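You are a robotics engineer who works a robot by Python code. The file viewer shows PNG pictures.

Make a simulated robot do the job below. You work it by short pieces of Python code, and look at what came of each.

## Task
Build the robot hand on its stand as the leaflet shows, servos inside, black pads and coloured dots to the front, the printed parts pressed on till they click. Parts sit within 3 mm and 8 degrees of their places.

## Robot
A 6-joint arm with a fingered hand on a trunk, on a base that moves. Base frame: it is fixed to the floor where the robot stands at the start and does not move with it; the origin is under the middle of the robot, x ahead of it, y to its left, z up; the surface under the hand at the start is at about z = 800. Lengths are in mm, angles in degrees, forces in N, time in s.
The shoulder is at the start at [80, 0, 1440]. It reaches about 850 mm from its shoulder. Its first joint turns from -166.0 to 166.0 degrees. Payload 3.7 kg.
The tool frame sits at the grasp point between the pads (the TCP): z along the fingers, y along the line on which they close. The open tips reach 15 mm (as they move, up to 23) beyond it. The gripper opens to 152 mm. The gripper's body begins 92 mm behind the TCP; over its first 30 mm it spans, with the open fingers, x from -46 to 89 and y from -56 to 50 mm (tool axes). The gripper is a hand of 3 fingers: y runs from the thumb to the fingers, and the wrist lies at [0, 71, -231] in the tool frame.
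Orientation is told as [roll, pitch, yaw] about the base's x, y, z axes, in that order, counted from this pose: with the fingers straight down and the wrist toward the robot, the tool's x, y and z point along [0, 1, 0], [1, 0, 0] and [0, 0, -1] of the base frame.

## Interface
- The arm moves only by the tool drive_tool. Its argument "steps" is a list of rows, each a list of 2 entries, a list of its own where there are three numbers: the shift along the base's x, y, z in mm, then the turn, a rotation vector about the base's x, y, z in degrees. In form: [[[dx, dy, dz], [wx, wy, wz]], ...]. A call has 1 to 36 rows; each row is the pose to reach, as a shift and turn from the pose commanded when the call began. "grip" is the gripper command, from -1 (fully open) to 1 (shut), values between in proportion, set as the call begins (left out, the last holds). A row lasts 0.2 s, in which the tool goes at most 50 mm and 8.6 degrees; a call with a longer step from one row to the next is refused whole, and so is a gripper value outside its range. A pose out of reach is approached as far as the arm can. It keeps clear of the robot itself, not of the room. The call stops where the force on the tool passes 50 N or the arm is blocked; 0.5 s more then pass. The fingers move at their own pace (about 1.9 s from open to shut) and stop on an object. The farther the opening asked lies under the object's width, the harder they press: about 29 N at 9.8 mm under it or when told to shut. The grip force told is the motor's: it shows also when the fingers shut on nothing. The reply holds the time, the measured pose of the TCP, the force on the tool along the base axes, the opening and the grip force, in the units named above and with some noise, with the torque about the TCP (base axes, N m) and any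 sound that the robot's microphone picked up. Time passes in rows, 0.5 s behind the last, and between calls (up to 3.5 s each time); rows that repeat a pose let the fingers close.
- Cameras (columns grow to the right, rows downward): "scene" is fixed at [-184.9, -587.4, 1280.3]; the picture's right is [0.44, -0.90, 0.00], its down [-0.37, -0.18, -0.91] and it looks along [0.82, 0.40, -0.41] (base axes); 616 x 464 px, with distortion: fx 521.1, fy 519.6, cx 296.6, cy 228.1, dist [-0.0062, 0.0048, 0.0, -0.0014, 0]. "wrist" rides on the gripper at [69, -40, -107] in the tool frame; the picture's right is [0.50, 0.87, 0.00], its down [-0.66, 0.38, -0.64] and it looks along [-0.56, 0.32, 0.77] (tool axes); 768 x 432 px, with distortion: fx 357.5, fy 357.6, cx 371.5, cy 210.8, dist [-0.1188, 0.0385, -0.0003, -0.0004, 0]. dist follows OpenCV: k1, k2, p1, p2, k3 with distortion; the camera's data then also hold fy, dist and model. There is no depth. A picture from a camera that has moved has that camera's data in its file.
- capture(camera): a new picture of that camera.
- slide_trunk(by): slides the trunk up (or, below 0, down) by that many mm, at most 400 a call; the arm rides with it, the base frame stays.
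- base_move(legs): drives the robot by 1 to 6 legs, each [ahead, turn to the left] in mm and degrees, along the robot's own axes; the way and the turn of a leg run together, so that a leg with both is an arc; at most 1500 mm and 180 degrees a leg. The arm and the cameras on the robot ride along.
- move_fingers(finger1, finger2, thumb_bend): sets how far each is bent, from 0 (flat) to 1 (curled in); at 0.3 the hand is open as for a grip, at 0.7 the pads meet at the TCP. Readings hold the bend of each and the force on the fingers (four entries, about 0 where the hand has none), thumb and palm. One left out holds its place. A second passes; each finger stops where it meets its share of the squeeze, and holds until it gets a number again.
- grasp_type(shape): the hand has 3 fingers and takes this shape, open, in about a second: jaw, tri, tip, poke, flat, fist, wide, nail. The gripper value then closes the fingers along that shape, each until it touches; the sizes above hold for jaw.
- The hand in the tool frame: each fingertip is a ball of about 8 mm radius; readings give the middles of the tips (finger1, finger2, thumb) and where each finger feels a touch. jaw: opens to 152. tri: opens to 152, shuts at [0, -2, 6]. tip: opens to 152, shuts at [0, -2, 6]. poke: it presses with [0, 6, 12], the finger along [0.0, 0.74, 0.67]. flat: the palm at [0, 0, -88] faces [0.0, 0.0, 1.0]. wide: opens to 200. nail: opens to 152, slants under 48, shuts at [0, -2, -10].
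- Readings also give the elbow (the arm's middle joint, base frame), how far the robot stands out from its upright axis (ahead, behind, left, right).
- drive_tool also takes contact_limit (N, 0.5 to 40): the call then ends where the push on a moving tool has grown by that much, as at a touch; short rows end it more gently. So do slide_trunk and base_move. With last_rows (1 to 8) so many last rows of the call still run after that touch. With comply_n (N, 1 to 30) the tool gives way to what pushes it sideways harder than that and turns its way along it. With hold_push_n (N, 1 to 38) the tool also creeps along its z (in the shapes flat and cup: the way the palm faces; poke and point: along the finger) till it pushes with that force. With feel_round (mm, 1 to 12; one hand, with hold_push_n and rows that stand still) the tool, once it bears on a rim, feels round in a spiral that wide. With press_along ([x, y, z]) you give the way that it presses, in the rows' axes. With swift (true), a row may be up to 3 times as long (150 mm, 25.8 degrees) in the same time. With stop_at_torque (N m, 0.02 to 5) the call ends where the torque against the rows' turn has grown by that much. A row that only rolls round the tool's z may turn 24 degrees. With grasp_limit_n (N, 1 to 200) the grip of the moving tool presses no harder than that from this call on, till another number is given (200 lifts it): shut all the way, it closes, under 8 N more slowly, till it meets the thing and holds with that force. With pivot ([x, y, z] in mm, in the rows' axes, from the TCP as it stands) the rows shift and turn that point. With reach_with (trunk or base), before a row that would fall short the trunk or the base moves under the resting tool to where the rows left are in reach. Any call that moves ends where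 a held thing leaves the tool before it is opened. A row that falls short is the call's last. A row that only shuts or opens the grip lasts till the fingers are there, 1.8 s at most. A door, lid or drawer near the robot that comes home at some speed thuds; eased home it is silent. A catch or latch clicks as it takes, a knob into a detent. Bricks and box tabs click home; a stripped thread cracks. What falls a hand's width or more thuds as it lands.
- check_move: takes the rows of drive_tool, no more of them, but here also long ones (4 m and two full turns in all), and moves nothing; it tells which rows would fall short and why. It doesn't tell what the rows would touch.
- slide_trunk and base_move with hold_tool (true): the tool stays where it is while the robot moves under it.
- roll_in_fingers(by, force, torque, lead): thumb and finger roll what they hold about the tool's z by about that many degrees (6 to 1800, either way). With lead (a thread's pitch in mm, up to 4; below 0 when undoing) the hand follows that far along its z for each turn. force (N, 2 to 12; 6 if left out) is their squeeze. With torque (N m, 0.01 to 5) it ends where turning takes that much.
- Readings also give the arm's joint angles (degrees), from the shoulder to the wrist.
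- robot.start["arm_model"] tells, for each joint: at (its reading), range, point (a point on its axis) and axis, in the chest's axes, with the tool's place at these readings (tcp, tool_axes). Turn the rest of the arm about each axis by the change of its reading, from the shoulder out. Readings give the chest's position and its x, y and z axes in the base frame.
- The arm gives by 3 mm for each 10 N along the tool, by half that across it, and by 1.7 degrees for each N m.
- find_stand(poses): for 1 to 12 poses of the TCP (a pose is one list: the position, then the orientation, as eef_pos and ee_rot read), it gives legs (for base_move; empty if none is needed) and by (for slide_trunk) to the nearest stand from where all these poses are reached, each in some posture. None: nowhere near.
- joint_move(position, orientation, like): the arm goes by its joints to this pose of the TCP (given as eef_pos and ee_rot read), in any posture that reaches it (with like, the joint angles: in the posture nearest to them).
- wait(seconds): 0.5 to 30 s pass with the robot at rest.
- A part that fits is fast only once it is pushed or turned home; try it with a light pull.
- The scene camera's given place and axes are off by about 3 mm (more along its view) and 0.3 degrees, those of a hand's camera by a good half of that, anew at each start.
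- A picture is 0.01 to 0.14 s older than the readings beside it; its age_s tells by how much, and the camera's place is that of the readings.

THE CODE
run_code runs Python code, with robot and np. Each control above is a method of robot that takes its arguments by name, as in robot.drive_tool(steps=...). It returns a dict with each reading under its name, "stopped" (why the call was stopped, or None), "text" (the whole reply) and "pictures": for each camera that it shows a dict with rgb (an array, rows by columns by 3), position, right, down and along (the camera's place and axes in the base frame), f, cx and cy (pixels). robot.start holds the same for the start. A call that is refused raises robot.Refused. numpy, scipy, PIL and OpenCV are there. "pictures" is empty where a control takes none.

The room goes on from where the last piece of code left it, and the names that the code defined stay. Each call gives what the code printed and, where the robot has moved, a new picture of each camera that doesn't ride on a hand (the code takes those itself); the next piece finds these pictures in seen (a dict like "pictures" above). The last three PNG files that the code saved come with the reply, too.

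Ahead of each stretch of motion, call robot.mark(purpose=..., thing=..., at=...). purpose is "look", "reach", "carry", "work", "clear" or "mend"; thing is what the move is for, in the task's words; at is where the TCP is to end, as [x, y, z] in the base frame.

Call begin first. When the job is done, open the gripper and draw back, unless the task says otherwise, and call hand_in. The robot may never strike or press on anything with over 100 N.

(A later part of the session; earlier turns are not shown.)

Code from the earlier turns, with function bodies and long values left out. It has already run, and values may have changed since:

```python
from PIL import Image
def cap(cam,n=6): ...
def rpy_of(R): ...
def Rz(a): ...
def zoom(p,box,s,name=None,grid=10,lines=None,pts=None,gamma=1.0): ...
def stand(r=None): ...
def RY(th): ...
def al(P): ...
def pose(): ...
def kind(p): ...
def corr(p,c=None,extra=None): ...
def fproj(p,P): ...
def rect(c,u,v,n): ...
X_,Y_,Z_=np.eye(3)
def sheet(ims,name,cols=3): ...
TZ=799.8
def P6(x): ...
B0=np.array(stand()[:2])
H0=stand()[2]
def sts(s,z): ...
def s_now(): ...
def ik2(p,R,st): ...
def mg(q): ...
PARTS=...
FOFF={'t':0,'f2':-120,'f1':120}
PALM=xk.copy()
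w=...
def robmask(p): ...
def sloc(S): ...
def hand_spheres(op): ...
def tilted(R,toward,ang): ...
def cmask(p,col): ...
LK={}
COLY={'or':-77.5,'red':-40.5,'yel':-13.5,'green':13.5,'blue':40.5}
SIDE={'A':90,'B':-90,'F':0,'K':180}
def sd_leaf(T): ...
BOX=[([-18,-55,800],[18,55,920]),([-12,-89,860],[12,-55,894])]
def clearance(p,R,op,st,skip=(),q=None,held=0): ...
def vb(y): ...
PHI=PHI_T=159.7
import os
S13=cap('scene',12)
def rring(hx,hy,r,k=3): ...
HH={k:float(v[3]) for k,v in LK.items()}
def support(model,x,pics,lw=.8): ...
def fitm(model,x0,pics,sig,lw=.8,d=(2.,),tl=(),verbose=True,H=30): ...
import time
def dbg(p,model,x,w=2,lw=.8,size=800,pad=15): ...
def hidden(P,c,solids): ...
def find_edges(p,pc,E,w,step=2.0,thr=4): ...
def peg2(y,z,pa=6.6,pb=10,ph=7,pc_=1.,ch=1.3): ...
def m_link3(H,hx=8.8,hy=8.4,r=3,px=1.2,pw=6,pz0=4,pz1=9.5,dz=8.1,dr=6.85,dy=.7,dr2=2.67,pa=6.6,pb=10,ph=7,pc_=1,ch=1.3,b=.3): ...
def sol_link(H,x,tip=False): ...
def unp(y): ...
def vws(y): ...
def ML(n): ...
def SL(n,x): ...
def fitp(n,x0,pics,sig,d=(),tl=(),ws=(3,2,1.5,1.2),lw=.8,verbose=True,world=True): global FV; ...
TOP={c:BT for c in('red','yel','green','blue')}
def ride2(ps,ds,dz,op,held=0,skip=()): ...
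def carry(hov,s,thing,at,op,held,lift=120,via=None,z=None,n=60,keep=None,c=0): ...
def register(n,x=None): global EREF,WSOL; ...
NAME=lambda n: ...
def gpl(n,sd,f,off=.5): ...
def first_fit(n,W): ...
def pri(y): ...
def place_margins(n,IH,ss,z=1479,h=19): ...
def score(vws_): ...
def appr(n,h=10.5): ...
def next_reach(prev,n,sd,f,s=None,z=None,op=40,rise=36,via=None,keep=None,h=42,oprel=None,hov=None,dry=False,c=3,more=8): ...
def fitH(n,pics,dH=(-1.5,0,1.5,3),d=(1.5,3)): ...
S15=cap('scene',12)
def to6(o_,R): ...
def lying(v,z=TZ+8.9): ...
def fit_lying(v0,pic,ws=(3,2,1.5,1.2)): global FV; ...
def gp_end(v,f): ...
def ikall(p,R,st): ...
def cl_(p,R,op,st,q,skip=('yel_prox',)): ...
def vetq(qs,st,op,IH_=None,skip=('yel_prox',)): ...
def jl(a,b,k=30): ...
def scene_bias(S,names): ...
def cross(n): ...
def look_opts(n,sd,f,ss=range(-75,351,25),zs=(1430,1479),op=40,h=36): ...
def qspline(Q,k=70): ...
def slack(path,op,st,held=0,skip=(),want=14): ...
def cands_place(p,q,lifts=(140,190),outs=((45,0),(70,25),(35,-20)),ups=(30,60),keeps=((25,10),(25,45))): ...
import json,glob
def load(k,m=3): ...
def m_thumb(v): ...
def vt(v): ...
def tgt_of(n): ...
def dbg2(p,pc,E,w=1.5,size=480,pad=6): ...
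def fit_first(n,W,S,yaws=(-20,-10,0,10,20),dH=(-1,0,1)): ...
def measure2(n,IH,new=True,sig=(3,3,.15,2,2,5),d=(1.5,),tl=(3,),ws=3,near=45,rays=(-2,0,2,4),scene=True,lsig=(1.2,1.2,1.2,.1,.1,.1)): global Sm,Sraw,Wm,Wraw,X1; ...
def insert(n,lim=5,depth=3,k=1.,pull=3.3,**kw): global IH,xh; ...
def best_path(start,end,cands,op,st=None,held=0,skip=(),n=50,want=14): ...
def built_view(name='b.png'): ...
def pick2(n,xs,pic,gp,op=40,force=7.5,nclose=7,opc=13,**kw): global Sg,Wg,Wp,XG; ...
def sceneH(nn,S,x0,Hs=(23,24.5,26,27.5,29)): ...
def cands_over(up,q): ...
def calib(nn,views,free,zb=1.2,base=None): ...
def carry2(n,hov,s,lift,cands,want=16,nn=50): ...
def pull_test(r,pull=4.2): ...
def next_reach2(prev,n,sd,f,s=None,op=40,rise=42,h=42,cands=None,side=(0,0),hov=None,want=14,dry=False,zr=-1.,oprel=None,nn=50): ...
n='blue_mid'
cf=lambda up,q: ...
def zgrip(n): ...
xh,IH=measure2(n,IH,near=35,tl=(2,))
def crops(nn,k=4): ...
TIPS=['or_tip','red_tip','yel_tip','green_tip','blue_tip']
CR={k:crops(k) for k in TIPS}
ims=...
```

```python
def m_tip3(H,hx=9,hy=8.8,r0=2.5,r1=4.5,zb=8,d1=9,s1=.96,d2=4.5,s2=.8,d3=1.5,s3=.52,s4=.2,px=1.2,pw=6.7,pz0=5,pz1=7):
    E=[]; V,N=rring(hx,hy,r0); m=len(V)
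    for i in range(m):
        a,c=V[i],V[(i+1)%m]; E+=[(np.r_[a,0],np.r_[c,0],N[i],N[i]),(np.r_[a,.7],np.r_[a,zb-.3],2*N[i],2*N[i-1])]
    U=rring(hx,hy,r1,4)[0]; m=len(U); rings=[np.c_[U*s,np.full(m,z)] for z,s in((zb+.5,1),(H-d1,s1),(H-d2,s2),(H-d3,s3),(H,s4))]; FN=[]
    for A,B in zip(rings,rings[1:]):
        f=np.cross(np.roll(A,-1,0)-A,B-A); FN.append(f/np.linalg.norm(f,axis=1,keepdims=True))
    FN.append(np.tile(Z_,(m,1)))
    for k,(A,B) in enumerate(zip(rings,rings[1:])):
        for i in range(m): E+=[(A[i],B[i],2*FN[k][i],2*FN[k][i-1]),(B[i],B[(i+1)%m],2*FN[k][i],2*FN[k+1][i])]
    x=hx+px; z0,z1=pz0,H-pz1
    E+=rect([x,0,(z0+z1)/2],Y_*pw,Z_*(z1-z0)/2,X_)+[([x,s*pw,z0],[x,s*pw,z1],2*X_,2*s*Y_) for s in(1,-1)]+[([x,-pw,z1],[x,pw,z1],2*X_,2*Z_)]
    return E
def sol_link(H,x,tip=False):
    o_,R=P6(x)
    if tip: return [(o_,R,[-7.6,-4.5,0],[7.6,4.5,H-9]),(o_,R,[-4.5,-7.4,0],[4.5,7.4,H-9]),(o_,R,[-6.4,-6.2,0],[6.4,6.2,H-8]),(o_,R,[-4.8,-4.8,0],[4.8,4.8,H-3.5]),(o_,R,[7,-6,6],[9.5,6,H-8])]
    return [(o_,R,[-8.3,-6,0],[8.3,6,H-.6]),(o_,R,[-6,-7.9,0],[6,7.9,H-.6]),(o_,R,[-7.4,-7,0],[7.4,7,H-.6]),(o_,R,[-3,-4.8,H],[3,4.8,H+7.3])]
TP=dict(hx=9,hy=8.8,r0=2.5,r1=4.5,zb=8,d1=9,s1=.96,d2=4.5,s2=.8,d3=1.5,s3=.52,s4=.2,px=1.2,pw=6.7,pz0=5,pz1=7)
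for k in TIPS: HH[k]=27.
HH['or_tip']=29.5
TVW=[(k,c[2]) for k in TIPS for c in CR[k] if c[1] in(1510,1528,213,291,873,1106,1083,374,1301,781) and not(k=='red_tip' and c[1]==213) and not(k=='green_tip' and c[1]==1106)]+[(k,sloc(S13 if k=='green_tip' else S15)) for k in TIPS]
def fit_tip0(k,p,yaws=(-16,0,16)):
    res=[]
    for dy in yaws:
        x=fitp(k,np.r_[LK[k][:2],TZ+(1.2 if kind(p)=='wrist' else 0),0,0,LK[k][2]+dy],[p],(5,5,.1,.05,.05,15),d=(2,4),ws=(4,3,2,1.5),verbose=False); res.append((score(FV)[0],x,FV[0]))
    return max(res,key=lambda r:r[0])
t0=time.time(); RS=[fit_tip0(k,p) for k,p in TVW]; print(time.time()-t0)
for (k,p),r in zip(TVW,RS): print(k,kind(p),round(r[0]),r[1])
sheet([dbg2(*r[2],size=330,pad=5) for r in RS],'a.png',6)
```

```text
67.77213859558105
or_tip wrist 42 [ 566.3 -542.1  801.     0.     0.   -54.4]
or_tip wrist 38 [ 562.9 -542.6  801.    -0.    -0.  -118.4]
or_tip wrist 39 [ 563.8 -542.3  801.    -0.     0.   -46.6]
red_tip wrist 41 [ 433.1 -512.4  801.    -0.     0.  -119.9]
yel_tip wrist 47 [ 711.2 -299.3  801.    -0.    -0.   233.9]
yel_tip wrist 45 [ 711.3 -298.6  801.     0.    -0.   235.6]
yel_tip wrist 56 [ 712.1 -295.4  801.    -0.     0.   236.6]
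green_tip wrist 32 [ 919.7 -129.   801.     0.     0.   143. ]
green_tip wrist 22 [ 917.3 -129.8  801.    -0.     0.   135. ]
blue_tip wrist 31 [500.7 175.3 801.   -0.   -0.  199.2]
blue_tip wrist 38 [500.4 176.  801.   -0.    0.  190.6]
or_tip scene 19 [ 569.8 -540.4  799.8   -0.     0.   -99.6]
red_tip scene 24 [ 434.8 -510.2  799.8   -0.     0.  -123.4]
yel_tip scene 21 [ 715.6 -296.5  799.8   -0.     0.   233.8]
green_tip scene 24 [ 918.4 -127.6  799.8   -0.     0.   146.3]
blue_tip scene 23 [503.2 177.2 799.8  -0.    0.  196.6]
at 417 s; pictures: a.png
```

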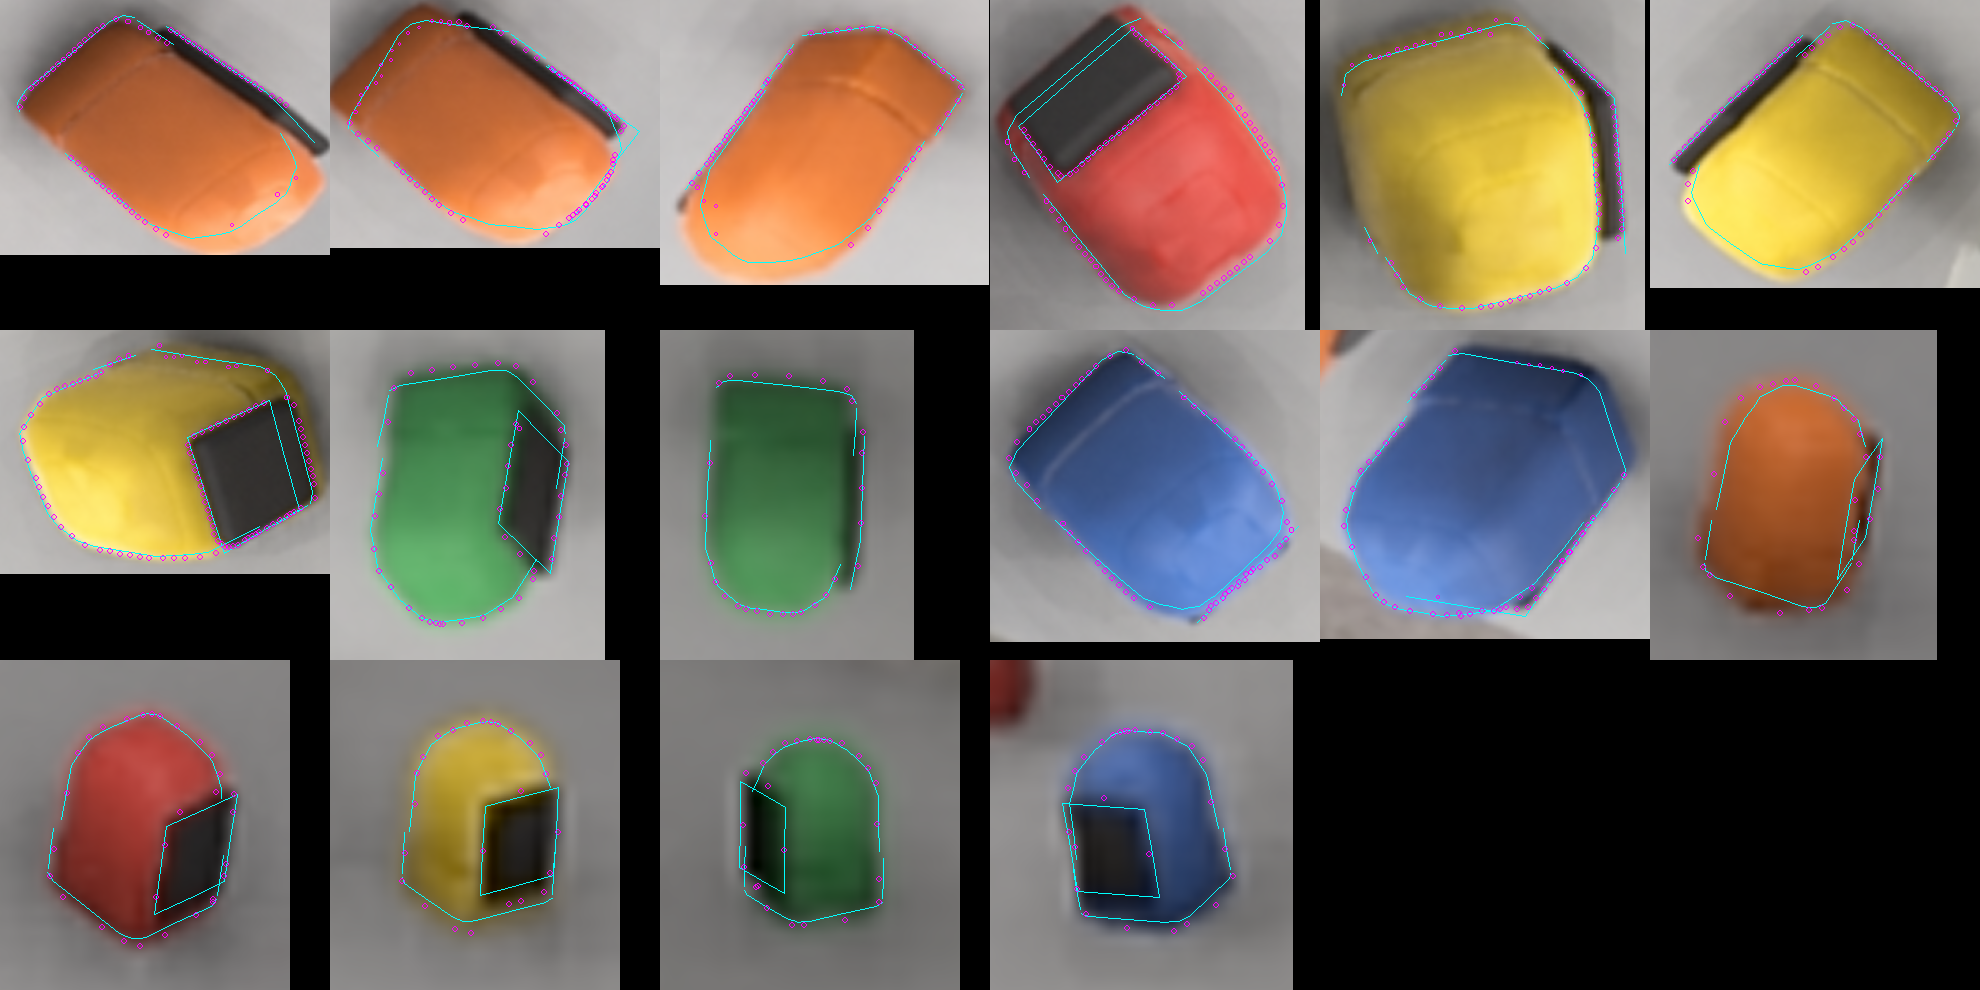

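```python
import inspect
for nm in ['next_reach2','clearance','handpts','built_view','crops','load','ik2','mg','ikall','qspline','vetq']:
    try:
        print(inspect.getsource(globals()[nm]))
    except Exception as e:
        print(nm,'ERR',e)
print(BOX); print(COLY,PALM,PHI,stand(),B0,H0)
S=cap('scene',12); Image.fromarray(S['rgb']).resize((1232,928),Image.LANCZOS).save('s.png')
```

```text
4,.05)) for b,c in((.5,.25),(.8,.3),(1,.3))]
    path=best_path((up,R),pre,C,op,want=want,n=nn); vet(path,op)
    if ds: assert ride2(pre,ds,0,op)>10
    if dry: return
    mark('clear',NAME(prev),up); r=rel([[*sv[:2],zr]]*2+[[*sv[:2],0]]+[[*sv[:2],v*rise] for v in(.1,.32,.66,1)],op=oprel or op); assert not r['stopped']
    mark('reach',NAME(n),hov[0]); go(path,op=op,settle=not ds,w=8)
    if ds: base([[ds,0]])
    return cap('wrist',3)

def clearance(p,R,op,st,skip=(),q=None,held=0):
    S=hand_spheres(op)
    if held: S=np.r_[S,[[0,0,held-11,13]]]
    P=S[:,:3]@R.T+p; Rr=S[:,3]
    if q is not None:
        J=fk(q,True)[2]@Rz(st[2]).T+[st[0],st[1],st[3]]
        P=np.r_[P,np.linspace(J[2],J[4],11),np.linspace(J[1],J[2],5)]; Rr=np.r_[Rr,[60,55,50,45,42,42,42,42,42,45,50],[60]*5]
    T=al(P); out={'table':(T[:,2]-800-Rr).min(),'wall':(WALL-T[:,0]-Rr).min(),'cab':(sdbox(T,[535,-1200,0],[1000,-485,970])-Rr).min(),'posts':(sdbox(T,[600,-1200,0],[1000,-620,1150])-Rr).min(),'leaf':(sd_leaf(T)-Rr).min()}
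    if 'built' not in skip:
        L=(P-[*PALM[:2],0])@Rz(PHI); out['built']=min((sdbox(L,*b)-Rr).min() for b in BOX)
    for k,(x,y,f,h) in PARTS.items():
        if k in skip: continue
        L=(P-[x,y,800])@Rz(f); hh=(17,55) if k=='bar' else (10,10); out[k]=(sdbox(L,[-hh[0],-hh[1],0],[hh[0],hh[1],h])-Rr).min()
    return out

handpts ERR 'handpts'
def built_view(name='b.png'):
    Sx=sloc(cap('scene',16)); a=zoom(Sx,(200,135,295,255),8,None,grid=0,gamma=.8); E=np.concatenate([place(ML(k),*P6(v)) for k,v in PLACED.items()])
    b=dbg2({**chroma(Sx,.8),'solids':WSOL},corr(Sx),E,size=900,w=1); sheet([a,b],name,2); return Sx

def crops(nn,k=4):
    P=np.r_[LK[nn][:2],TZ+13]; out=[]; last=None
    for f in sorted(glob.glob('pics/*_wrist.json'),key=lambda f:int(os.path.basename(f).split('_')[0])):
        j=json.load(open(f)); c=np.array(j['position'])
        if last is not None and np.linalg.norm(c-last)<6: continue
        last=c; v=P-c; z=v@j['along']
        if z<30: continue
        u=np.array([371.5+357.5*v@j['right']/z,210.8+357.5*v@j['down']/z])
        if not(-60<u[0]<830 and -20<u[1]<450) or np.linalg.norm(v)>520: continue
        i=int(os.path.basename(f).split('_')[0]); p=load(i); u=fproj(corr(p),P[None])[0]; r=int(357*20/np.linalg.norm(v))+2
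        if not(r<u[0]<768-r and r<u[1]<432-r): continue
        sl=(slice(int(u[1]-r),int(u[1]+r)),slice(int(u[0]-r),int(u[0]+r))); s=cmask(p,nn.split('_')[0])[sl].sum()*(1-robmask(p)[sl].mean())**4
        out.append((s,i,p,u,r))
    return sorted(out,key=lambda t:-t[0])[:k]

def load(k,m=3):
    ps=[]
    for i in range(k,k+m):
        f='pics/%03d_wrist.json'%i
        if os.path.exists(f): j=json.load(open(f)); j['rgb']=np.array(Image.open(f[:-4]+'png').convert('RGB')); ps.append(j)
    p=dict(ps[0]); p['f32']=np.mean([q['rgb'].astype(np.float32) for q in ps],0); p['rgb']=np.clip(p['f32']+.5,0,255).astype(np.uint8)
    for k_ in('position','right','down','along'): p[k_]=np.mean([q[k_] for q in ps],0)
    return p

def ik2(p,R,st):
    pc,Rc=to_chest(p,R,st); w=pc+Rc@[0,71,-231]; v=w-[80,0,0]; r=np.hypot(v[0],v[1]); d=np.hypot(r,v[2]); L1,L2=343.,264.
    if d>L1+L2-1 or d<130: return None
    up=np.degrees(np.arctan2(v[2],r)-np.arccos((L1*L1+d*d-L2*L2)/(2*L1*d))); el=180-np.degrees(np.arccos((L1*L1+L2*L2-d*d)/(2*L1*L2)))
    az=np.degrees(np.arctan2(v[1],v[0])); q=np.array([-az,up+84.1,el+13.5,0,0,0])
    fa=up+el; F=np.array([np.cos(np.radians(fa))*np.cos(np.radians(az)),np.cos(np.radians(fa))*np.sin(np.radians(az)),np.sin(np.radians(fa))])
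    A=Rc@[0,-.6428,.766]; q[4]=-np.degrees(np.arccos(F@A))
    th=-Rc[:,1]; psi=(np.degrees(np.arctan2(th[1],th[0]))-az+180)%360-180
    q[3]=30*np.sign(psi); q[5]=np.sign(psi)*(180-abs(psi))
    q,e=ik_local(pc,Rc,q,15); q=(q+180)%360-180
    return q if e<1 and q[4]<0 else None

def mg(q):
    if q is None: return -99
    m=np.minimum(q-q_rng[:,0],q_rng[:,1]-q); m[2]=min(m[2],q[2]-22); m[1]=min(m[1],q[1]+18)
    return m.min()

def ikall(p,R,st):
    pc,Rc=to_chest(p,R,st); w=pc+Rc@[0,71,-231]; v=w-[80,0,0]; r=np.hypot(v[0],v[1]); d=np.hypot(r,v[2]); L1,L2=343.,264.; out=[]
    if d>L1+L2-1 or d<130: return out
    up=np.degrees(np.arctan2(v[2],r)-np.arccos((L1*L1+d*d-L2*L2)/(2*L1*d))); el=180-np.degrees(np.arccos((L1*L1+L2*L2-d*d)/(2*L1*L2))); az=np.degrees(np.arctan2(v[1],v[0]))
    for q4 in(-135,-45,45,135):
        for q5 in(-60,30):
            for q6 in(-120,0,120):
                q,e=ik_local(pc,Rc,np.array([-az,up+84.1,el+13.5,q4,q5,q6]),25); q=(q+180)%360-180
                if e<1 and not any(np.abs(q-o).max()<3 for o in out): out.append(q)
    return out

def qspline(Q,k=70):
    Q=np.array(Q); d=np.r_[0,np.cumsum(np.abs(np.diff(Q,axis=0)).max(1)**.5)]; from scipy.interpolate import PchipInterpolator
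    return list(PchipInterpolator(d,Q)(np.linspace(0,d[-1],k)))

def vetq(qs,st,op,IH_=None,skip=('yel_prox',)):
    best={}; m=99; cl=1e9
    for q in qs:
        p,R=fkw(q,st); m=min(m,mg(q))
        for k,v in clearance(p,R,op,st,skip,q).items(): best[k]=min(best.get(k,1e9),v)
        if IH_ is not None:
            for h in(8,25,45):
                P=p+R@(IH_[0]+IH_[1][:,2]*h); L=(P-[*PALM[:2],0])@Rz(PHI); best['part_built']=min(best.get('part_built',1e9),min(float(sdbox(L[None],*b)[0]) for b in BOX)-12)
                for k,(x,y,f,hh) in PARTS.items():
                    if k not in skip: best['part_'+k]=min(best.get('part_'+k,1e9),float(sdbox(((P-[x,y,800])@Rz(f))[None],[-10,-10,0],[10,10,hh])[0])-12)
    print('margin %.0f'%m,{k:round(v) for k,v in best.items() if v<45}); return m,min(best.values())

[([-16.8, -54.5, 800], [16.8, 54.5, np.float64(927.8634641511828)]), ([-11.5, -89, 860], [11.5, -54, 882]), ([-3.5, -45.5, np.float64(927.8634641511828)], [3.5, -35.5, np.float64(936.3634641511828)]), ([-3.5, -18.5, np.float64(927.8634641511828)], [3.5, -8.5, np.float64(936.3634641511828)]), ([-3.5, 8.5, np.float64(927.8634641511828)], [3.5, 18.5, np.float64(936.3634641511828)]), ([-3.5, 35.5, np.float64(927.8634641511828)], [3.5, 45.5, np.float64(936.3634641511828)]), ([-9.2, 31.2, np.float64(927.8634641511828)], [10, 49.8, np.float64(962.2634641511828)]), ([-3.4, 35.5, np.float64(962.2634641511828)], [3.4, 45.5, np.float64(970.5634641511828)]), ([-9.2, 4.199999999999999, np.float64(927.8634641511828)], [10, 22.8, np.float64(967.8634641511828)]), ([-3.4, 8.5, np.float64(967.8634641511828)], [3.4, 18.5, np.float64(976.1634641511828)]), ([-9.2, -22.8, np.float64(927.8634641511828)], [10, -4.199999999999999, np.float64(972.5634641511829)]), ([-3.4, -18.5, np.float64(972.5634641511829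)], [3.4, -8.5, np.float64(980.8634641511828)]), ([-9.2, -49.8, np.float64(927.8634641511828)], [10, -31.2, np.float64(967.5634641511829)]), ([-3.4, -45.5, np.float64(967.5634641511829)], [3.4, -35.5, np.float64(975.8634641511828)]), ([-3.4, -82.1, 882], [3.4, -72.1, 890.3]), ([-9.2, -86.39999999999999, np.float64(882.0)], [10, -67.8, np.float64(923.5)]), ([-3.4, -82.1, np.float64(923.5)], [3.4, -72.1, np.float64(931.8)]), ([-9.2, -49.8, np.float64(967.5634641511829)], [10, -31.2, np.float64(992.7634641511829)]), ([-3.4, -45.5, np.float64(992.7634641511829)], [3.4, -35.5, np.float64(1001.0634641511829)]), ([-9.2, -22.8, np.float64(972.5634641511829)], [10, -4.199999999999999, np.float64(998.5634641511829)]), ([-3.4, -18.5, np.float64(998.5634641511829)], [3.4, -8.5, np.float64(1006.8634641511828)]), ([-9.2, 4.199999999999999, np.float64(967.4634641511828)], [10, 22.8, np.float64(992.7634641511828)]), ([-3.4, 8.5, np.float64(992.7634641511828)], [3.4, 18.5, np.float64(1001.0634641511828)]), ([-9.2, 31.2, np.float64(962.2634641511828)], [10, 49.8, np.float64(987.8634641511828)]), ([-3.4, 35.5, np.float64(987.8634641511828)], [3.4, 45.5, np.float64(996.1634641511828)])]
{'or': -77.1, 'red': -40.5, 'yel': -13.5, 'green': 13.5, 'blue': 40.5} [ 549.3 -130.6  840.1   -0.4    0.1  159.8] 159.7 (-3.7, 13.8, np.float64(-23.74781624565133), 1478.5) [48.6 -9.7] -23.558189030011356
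at 417 s; pictures: s.png
```

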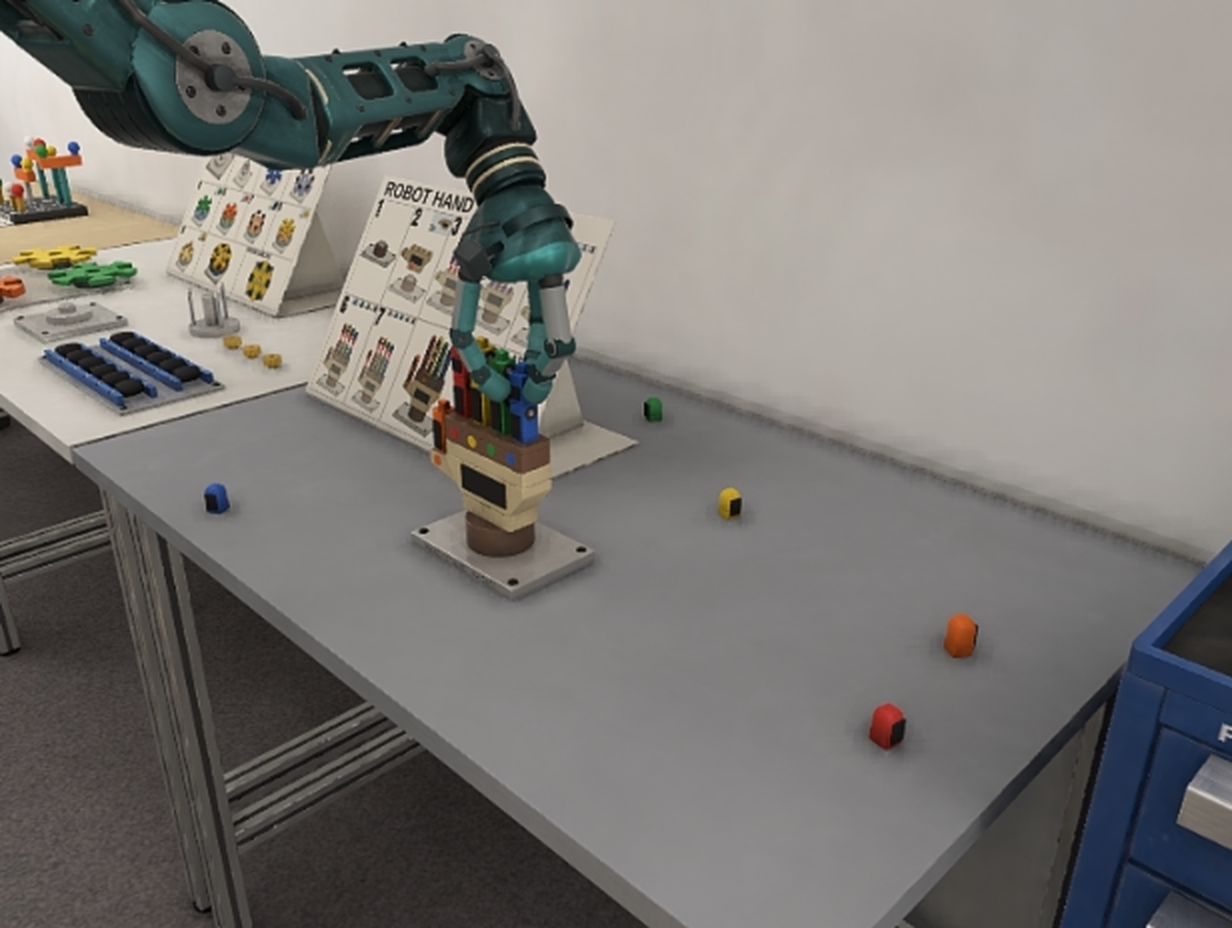

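```python
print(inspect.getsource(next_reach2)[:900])
for k,v in {'or_tip':(565,-542,-50,31),'red_tip':(432.5,-512.4,-121,27),'yel_tip':(711.5,-298,235,27.5),'green_tip':(918,-129.5,142,27.3),'blue_tip':(500.6,175.8,195,27.3)}.items():
    LK[k]=v; PARTS[k]=v; HH[k]=v[3]
print(SIDE,FOFF,TOP)
for n_,opts in {'yel_tip':[('A','t'),('A','f1'),('B','t'),('B','f2')],'red_tip':[('B','t'),('B','f2')],'or_tip':[('B','t'),('B','f2')]}.items():
    for sd,f in opts: look_opts(n_,sd,f,zs=(1479,) if n_!='or_tip' else (1430,1479))
```

```text
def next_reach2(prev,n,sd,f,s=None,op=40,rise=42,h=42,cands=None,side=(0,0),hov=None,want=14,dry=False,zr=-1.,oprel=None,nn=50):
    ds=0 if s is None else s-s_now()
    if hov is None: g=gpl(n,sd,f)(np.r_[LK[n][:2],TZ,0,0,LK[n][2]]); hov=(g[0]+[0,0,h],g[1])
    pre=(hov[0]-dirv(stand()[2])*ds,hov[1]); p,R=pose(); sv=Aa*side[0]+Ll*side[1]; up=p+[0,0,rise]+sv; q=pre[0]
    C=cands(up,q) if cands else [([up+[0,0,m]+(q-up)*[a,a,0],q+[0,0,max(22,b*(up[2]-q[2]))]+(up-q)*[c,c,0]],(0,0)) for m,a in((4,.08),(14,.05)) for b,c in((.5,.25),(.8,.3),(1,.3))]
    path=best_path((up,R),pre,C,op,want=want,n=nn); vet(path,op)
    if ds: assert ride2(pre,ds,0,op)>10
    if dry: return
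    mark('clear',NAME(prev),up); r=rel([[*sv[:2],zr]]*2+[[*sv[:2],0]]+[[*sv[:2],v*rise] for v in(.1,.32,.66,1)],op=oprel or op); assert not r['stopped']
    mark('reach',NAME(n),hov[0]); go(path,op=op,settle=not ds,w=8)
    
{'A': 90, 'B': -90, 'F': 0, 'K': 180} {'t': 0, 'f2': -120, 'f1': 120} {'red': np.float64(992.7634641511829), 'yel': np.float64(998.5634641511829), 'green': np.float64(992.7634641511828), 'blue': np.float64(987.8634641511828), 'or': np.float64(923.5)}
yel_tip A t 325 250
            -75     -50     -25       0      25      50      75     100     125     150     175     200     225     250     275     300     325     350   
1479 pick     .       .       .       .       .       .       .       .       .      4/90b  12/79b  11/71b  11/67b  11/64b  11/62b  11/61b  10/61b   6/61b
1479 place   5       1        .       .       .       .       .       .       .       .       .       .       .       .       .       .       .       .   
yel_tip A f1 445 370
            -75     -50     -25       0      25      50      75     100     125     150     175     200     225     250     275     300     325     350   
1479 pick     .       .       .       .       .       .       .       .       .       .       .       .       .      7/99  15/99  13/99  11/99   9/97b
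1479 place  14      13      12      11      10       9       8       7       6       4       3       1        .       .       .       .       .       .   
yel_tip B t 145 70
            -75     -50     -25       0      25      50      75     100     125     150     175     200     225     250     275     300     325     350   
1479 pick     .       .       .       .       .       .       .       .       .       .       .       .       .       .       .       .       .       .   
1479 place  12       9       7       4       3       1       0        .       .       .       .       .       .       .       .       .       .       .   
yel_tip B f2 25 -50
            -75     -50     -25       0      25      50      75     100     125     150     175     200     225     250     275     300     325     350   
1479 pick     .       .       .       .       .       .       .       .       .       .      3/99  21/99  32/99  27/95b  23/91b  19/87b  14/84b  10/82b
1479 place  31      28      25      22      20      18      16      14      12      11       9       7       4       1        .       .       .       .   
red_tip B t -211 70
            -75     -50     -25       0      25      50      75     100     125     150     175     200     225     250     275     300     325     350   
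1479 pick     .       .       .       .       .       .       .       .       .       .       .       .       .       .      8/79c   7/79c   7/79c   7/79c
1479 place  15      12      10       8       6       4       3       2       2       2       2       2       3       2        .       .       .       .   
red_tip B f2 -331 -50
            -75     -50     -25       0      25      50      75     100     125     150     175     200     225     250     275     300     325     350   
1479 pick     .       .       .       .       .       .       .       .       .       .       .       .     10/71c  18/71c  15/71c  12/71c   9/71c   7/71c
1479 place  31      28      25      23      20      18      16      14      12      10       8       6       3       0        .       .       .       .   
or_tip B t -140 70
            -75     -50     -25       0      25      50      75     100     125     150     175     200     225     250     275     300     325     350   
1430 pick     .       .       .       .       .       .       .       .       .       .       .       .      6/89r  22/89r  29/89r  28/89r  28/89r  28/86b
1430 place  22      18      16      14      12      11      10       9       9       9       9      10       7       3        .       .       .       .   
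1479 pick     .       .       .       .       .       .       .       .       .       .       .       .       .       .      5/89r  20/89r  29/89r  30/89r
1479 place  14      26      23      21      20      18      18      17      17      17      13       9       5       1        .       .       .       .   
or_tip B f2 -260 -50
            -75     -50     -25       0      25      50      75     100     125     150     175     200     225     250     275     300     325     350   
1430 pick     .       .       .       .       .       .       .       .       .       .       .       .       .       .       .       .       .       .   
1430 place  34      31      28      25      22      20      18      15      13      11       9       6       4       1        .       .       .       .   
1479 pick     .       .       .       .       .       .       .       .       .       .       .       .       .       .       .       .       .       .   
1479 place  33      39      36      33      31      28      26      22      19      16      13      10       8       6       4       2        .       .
at 417 s; pictures: none, as the robot has not moved
```

```python
for n_,opts in {'blue_tip':[('A','t'),('A','f1'),('A','f2')],'green_tip':[('A','t'),('A','f1'),('A','f2'),('B','t'),('B','f2'),('B','f1'),('F','f2'),('K','f1')]}.items():
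    for sd,f in opts: look_opts(n_,sd,f,zs=(1330,1400,1479) if n_=='green_tip' else (1430,1479),ss=range(-75,351,25) if n_=='blue_tip' else range(250,451,25))
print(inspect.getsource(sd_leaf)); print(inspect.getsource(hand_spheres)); print(al(np.array([[918,-129.5,800.]])))
```

```text
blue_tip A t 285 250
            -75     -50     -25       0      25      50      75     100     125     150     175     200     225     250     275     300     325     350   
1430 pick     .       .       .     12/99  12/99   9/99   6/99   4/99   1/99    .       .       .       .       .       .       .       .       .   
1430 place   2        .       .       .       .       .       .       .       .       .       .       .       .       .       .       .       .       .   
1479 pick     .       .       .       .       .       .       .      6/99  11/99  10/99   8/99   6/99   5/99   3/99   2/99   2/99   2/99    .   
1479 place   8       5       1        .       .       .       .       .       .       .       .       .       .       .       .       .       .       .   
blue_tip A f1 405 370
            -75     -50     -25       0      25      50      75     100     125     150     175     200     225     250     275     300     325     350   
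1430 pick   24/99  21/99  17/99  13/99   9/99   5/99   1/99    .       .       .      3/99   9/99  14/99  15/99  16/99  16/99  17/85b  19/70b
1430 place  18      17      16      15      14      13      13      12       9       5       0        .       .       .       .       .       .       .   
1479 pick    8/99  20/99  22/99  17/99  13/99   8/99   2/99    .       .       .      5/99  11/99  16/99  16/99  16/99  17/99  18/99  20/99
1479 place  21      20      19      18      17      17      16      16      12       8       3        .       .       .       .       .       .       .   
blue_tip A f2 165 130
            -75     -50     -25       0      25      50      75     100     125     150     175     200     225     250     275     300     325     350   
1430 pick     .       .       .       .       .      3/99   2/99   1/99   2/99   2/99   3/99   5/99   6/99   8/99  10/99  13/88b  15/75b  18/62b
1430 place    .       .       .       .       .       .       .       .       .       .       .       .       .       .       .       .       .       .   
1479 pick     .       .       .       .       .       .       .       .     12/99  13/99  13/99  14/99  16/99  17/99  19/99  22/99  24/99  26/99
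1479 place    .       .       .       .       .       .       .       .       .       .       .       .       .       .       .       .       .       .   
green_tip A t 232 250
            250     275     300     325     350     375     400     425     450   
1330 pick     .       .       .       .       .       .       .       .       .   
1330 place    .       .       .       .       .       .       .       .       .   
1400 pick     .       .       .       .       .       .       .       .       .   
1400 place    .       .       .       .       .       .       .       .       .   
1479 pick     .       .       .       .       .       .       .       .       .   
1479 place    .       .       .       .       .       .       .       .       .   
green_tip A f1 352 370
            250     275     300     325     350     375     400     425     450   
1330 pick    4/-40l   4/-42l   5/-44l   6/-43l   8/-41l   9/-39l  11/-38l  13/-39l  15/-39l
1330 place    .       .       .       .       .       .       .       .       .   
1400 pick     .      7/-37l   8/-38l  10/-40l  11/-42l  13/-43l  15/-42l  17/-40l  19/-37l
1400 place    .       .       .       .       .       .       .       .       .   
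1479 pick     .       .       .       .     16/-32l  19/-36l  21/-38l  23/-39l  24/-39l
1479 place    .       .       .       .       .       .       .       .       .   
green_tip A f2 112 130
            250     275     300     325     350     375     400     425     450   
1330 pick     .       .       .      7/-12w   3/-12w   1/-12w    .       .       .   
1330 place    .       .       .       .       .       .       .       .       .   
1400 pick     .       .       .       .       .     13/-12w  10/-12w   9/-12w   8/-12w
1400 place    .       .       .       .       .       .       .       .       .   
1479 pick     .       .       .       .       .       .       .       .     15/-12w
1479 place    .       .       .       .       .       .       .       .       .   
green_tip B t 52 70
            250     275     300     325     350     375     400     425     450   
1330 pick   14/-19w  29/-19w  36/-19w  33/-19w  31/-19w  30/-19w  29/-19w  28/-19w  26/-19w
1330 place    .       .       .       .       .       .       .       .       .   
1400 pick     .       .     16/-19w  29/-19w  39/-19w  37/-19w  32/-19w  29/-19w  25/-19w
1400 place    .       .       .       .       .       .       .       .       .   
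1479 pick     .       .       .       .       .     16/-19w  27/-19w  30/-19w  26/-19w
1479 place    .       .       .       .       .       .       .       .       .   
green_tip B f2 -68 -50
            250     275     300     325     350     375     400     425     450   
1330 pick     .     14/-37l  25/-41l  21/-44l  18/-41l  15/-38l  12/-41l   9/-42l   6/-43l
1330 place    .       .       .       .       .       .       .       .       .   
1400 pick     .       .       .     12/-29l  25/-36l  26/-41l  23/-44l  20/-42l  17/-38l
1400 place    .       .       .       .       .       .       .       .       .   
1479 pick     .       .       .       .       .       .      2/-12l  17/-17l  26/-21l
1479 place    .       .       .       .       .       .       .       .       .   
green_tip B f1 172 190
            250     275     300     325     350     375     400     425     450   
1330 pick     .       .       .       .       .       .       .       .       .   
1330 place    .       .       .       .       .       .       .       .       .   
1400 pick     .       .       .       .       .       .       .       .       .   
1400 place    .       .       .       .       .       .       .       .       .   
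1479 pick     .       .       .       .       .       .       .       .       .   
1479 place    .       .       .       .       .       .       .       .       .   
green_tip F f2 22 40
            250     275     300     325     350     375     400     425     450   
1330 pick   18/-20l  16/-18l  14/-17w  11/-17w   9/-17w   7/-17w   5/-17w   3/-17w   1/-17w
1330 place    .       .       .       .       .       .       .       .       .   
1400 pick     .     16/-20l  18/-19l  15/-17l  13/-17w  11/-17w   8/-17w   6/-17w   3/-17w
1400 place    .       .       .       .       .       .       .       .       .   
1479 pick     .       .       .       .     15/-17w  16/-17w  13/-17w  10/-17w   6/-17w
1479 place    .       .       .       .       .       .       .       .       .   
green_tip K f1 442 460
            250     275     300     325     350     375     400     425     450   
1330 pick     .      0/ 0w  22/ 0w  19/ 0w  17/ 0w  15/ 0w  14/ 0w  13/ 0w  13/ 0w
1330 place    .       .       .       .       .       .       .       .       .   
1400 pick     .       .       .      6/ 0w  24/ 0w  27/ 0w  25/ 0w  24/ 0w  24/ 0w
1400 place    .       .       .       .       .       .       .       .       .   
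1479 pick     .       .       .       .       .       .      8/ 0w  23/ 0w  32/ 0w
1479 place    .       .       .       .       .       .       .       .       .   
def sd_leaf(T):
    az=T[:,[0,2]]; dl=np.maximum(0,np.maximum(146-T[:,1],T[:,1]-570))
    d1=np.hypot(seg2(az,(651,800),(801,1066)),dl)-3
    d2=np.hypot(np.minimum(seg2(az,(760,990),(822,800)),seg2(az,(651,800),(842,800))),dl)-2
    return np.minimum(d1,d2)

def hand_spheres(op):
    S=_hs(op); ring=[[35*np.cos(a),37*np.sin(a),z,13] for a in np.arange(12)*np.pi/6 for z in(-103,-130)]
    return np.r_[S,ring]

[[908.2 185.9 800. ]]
at 417 s; pictures: none, as the robot has not moved
```

```python
n_='green_tip'; res=[]
import time; t0=time.time()
for sd,f in [('A','t'),('A','f1'),('A','f2'),('B','t'),('B','f2'),('F','f2'),('F','t'),('K','f1'),('K','f2'),('F','f1')]:
    th=LK[n_][2]+SIDE[sd]+FOFF[f]; out=[]
    for ang in (8,12,16,22):
        for tw in range(-90,91,30):
            R=tilted(RY(th),-23.6+tw,ang); p=np.r_[LK[n_][:2],800+17]; best=(-99,)
            for s,z in ((350,1330),(350,1400),(350,1450),(350,1479),(300,1400),(300,1330)):
                st=sts(s,z); m=99;c=99
                for dz in (0,36):
                    q=ik2(p+[0,0,dz],R,st); m=min(m,mg(q))
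                    if q is None: break
                    cl=clearance(p+[0,0,dz],R,38,st,(n_,),q); cl.pop('table'); k=min(cl,key=cl.get)
                    if cl[k]<c: c=cl[k]; w=k
                if m>3 and c>best[0]: best=(c,m,s,z,w)
            if best[0]>2:
                Rp=Rz(PHI-LK[n_][2])@R; pm=max((min(mg(ik2(tgt_of(n_)+[0,0,17+dz],Rp,sts(s,1479))) for dz in(0,30)),s) for s in(-75,-25,25,75))
                out.append((ang,tw,round(best[0]),best[4],round(best[1]),best[2],best[3],round(pm[0]),pm[1]))
    print(sd,f,round(th),[o for o in out if o[7]>1])
print(time.time()-t0)
```

```text
A t 232 [(16, 90, 8, 'leaf', 7, 350, 1400, 8, -75), (22, 90, 3, 'leaf', 12, 350, 1400, 9, -75)]
A f1 352 []
A f2 112 []
B t 52 [(12, 30, 3, 'wall', 33, 350, 1400, 15, -75), (16, 30, 7, 'leaf', 30, 350, 1400, 16, -75), (22, 30, 11, 'leaf', 27, 350, 1400, 18, -75), (22, 60, 6, 'wall', 30, 350, 1400, 14, -75)]
B f2 -68 []
F f2 22 [(22, 60, 7, 'wall', 26, 350, 1400, 30, -75)]
F t 142 []
K f1 442 [(22, 30, 25, 'leaf', 32, 350, 1400, 2, -75)]
K f2 202 []
F f1 262 []
16.294206142425537
at 417 s; pictures: none, as the robot has not moved
```

```python
def gsearch(sd,f,angs,tws,stands=((350,1360),(350,1400),(350,1440),(350,1479)),op=38,cmin=0,n_='green_tip',dth=0):
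    th=LK[n_][2]+SIDE[sd]+FOFF[f]+dth
    for ang in angs:
        row=[]
        for tw in tws:
            R=tilted(RY(th),-23.6+tw,ang); p=np.r_[LK[n_][:2],800+17]; best=(-99,-99,-99,0,0,'-')
            for s,z in stands:
                st=sts(s,z); m=99;c=99;w='-'
                for dz in (0,30):
                    q=ik2(p+[0,0,dz],R,st); m=min(m,mg(q))
                    if q is None: break
                    cl=clearance(p+[0,0,dz],R,op,st,(n_,),q); cl.pop('table'); k=min(cl,key=cl.get)
                    if cl[k]<c: c=cl[k]; w=k
                if m>0 and min(c,3*m)>best[0]: best=(min(c,3*m),c,m,s,z,w)
            Rp=Rz(PHI-LK[n_][2])@R; pm=max((min(mg(ik2(tgt_of(n_)+[0,0,17+dz],Rp,sts(s,1479))) for dz in(0,30)),s) for s in(-75,-25,25))
            row.append('%4d%s/%3d/%3d'%(best[1],best[5][0],best[2],pm[0]))
        print(sd,f,'%2d'%ang,' '.join(row))
print('tw',list(range(0,331,30))); gsearch('A','f1',(6,10,14,18),range(0,331,30))
print('tw',list(range(40,131,15))); gsearch('A','t',(8,11,14,17),range(40,131,15))
print('tw',list(range(-15,91,15))); gsearch('F','f2',(8,11,14,17),range(-15,91,15))
print('tw',list(range(-30,91,15))); gsearch('K','f1',(4,8,11,14,17),range(-30,91,15))
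```

```text
tw [0, 30, 60, 90, 120, 150, 180, 210, 240, 270, 300, 330]
A f1  6  -42l/ 12/ 19  -42l/ 11/ 19  -36l/ 13/ 19  -27l/ 10/ 18  -24l/ 11/ 17  -18l/  8/ 17  -11l/  0/ 17  -26l/ 13/ 17  -34l/ 15/ 17  -29l/  3/ 18  -36l/ 19/ 18  -41l/ 15/ 19
A f1 10  -54l/ 14/ 21  -51l/ 12/ 21  -37l/  9/ 20  -18l/  8/ 19  -11l/  5/ 17  -13l/  6/ 16  -17l/  9/ 16  -17l/ 12/ 16  -23l/ 16/ 17  -40l/ 11/ 17  -40l/ 23/ 19  -49l/ 14/ 20
A f1 14  -48l/ 17/ 23  -51l/ 14/ 23  -33l/  9/ 21  -10l/  4/ 19   -3w/  4/ 17  -13w/  4/ 16  -17w/  6/ 16  -16w/  2/ 16  -13l/  6/ 16  -38l/ 12/ 17  -41l/ 15/ 19  -51l/ 17/ 21
A f1 18  -53l/ 20/ 25  -48l/ 15/ 25  -22l/  8/ 23    0l/  0/ 20   -5w/  2/ 17  -18w/  3/ 16  -24w/  5/ 15  -22w/  9/ 15  -23l/ 13/ 16  -36l/  5/ 17  -46l/ 16/ 19  -50l/ 20/ 22
tw [40, 55, 70, 85, 100, 115, 130]
A t  8  -25l/  1/  8  -24l/  1/  7  -21l/  1/  7  -14l/  1/  7   -2l/  2/  7  -99-/-99/  7  -99-/-99/  8
A t 11  -14l/ 10/  8   -9l/ 10/  8    0l/  8/  7  -20l/  1/  7   -7l/  2/  7  -99-/-99/  8  -99-/-99/  9
A t 14  -22l/ 10/  9  -19l/ 10/  8  -10l/ 11/  7    5l/  7/  7  -10l/  2/  8  -99-/-99/  9  -99-/-99/ -1
A t 17  -13l/  8/ 10   -7l/  6/  9  -18l/ 11/  8   -1l/ 12/  7  -10l/  2/  8  -12w/  0/  7  -99-/-99/ -1
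tw [-15, 0, 15, 30, 45, 60, 75, 90]
F f2  8  -35l/ 13/ 29  -31l/ 13/ 30  -28l/ 12/ 29  -21l/ 13/ 29  -13l/ 14/ 28   -8w/ 19/ 27  -12w/ 15/ 26  -16w/ 15/ 25
F f2 11  -41l/ 10/ 31  -43l/ 11/ 31  -35l/ 13/ 31  -24l/ 15/ 30  -13l/ 20/ 29   -4w/ 21/ 28  -10w/ 17/ 27  -15w/ 17/ 25
F f2 14  -51l/  9/ 34  -50l/ 11/ 33  -36l/ 13/ 33  -22l/ 19/ 32   -8l/ 22/ 30   -1w/ 24/ 28   -8w/ 25/ 27  -15w/ 19/ 26
F f2 17  -51l/  8/ 36  -50l/ 11/ 36  -35l/ 14/ 35  -19l/ 21/ 33   -3l/ 25/ 31    1w/ 28/ 29   -6w/ 28/ 27  -14w/ 21/ 26
tw [-30, -15, 0, 15, 30, 45, 60, 75, 90]
K f1  4    6w/ 24/  0    7w/ 24/  0    7w/ 25/  0    7w/ 25/  0    7w/ 25/  0    6w/ 24/  0    4w/ 24/  0    2w/ 24/  0    0w/ 23/  1
K f1  8    5l/ 18/  0    7l/ 20/  0   11l/ 21/  0   16w/ 26/  0   14w/ 26/  0   12w/ 26/  0    9w/ 25/  0    5w/ 25/  0    1w/ 24/  0
K f1 11   -4l/ 22/  0    0l/ 25/  0    7l/ 27/  0   17l/ 35/  0   20w/ 28/  0   17w/ 27/  0   12w/ 26/  0    7w/ 25/  1    1w/ 24/ -7
K f1 14  -12l/ 26/  1   -3l/  7/  1    3l/  9/  1   14l/  8/  1   26w/ 36/  0   22w/ 29/  0   16w/ 27/  0    9w/ 26/  1    1w/ 24/ -7
K f1 17  -12l/  5/  2  -13l/ 13/  2   -1l/ 34/  2   12l/ 14/  1   28l/  9/  1   27w/ 36/  0   20w/ 28/  0   11w/ 26/ -7    2w/ 24/ -7
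at 417 s; pictures: none, as the robot has not moved
```

```python
print(pose()[0],rpy_of(pose()[1]),s_now())
n='or_tip'
next_reach2('blue_mid',n,'B','t',s=300,op=40,rise=36,h=42,want=16,dry=True)
next_reach2('blue_mid',n,'B','t',s=300,op=40,rise=36,h=42,want=16,dry=True,cands=cands_over)
```

```text
[ 535.5 -166.3  981.3] [ 1.7  0.5 68. ] -57.33352263417372
best (np.float64(6.5), 6, 7, ('built', 3, 10), 10) [array([ 512., -185., 1021.]), array([ 313., -340.,  939.])] (0, 0) ok: 6 of 6
vet: joint margin 6, largest joint step 7, {'built': 10}
ride {'or_tip': 17, 'red_tip': 20}
best (np.float64(7.6), 14, 2, ('built', 4, 20), 10) [array([ 522., -204., 1019.]), array([ 327., -328.,  955.])] (0, 0) ok: 12 of 12
vet: joint margin 8, largest joint step 2, {'built': 17}
ride {'or_tip': 17, 'red_tip': 20}
at 417 s; pictures: none, as the robot has not moved
```

```python
W=next_reach2('blue_mid',n,'B','t',s=300,op=40,rise=36,h=43,want=16,cands=cands_over)
S=cap('scene',12)
Image.fromarray(W['rgb']).save('w.png')
xs=fit_first(n,W,S,yaws=(-24,-12,0,12),dH=(-1.5,0,1.5)); print(xs,HH[n])
```

```text
best (np.float64(7.6), 14, 2, ('built', 4, 20), 10) [array([ 522., -204., 1019.]), array([ 327., -328.,  955.])] (0, 0) ok: 12 of 12
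vet: joint margin 8, largest joint step 2, {'built': 17}
ride {'or_tip': 18, 'red_tip': 21}
t 418.6 pos [532.2, -167.8, 1019.1] rot [1.9, 0.9, 67.8] F [0.1, -1.4, 0.8] T [0.04, -0.01, -0.01] w 40.1 gf 0.0 ff [0.0, 0.0, 0.0, 0.0, 0.0, 0.0] stop None
   >> ["joints allow a turn about the tool's z of: [20.0, -80.0]"]
t 421.7 pos [241.1, -399.2, 863.0] rot [-0.2, 0.0, 39.8] F [-0.1, 0.5, 0.6] T [0.0, -0.01, -0.03] w 40.1 gf 0.0 ff [0.0, 0.1, 0.0, 0.0, 0.1, 0.0] stop None
   >> ["joints allow a turn about the tool's z of: [60.0, -70.0]"]
t 424.1 pos [564.8, -540.6, 862.7] rot [-0.2, -0.1, 39.9] F [-0.5, 0.1, -0.4] T [-0.02, 0.01, -0.01] w 40.1 gf 0.0 ff [0.0, 0.0, 0.1, 0.1, 0.0, 0.1] stop None
stand [ 316.7 -126.   -23.5 1478.9] [319.4, -129.3, -23.7] [474.0, 268.0, 304.0, 349.0]
[([-55.0, -60.0], [34.0, 22.0]), ([-51.0, -55.0], [42.0, 23.0]), ([-50.0, -49.0], [42.0, 24.0]), ([-50.0, -43.0], [42.0, 24.0])]
[(29.5, [35.0, 19.0]), (31, [42.0, 24.0]), (32.5, [47.0, 27.0])]
fit [(76, 0.41), (30, 0.11)]
H 33.2 [[ 566.4 -542.5  -50.9]
 [ 563.3 -542.   -50.9]]
[ 566.4 -542.5  799.8    0.     0.   -50.9] 33.18430351435908
at 424 s; pictures: scene, w.png, a.png
```

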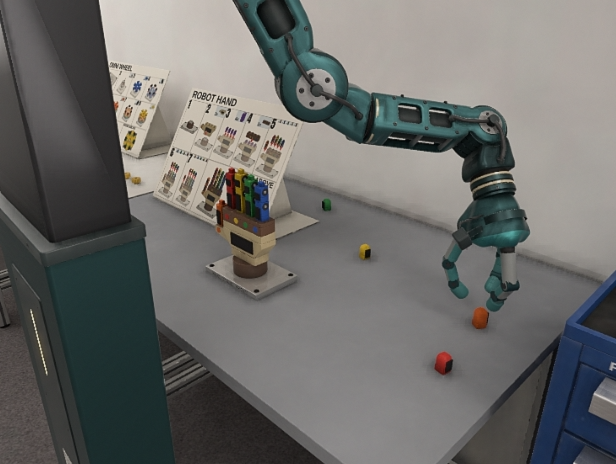

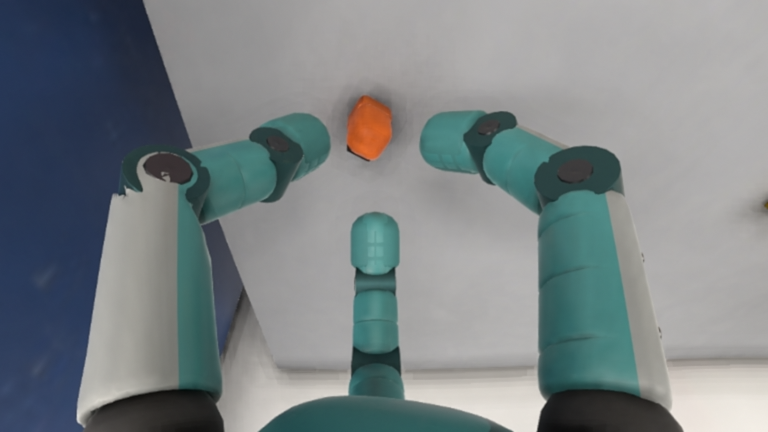

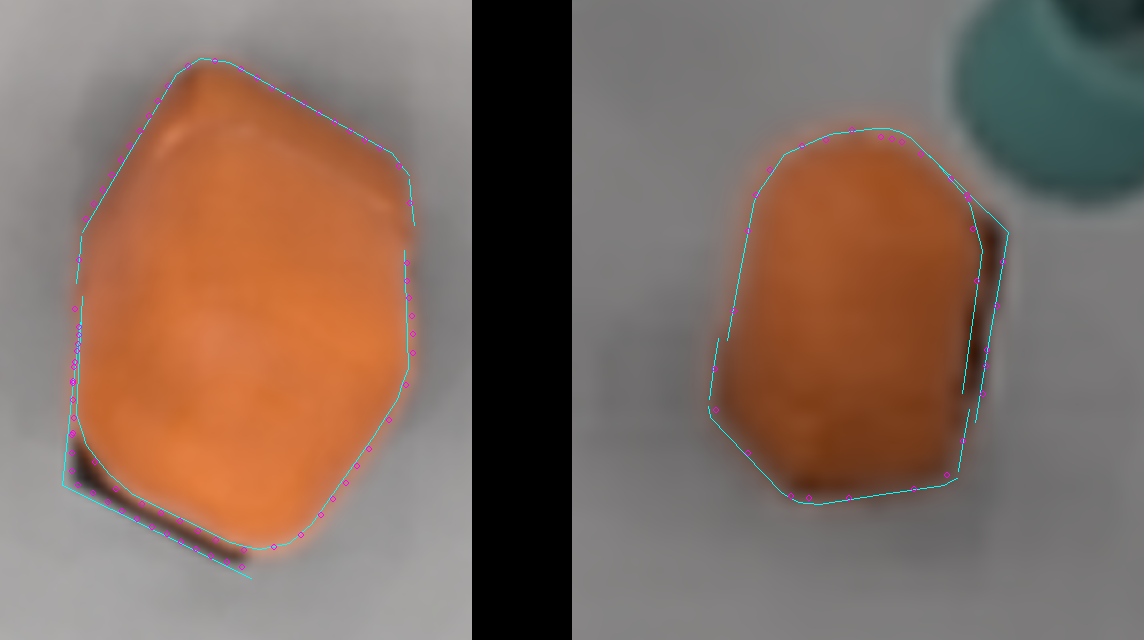

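```python
HH[n]=32.5
def zgrip(n): return (21 if n=='or_tip' else 19) if 'tip' in n else HH[n]-(7.5 if 'prox' in n else 5)
W0,S0,xs0=W,S,xs.copy()
xs=fitp(n,xs,[W],(4,4,.1,.05,.05,6),d=(1,2))
IH=pick2(n,xs,W,gpl(n,'B','t',.7),op=39)
```

```text
scores [46, 46, 46, 46, 46, 46] [ 566.5 -542.6  799.8   -0.     0.   -51.2]
vet: joint margin 16, largest joint step 3, {'table': 6}
 scores [54, 54, 54, 54, 54, 54] [ 566.2 -541.9  799.9   -0.     0.   -51.4]
shift [ -1.2   0.  -15.9]
t 428.7 pos [564.6, -541.6, 819.2] rot [0.0, -0.2, 38.8] F [0.5, -0.3, -0.2] T [0.04, -0.02, 0.03] w 19.0 gf 5.0 ff [3.7, 3.1, 0.0, 0.1, 5.1, 0.0] stop None
   >> ['mean force: [-0.03, 0.11, 0.07]', 'touch: [[7.4, 3.7, 6.3], [-12.4, 2.9, 6.1], [-1.4, -11.8, 6.1]]', "joints allow a turn about the tool's z of: [10.0, -70.0]"]
[[13.1, 7.5, 5.1], [-14.2, 8.0, 4.6], [-0.4, -18.5, 5.9]] [0.67, 0.66, 0.64]
 scores [29, 11, 10, 10, 10, 9] [ 563.8 -544.7  799.9    1.     1.7  -56.2]
held [ 0.  -3.3 19.6]
at 429 s; pictures: scene, pick.png
```

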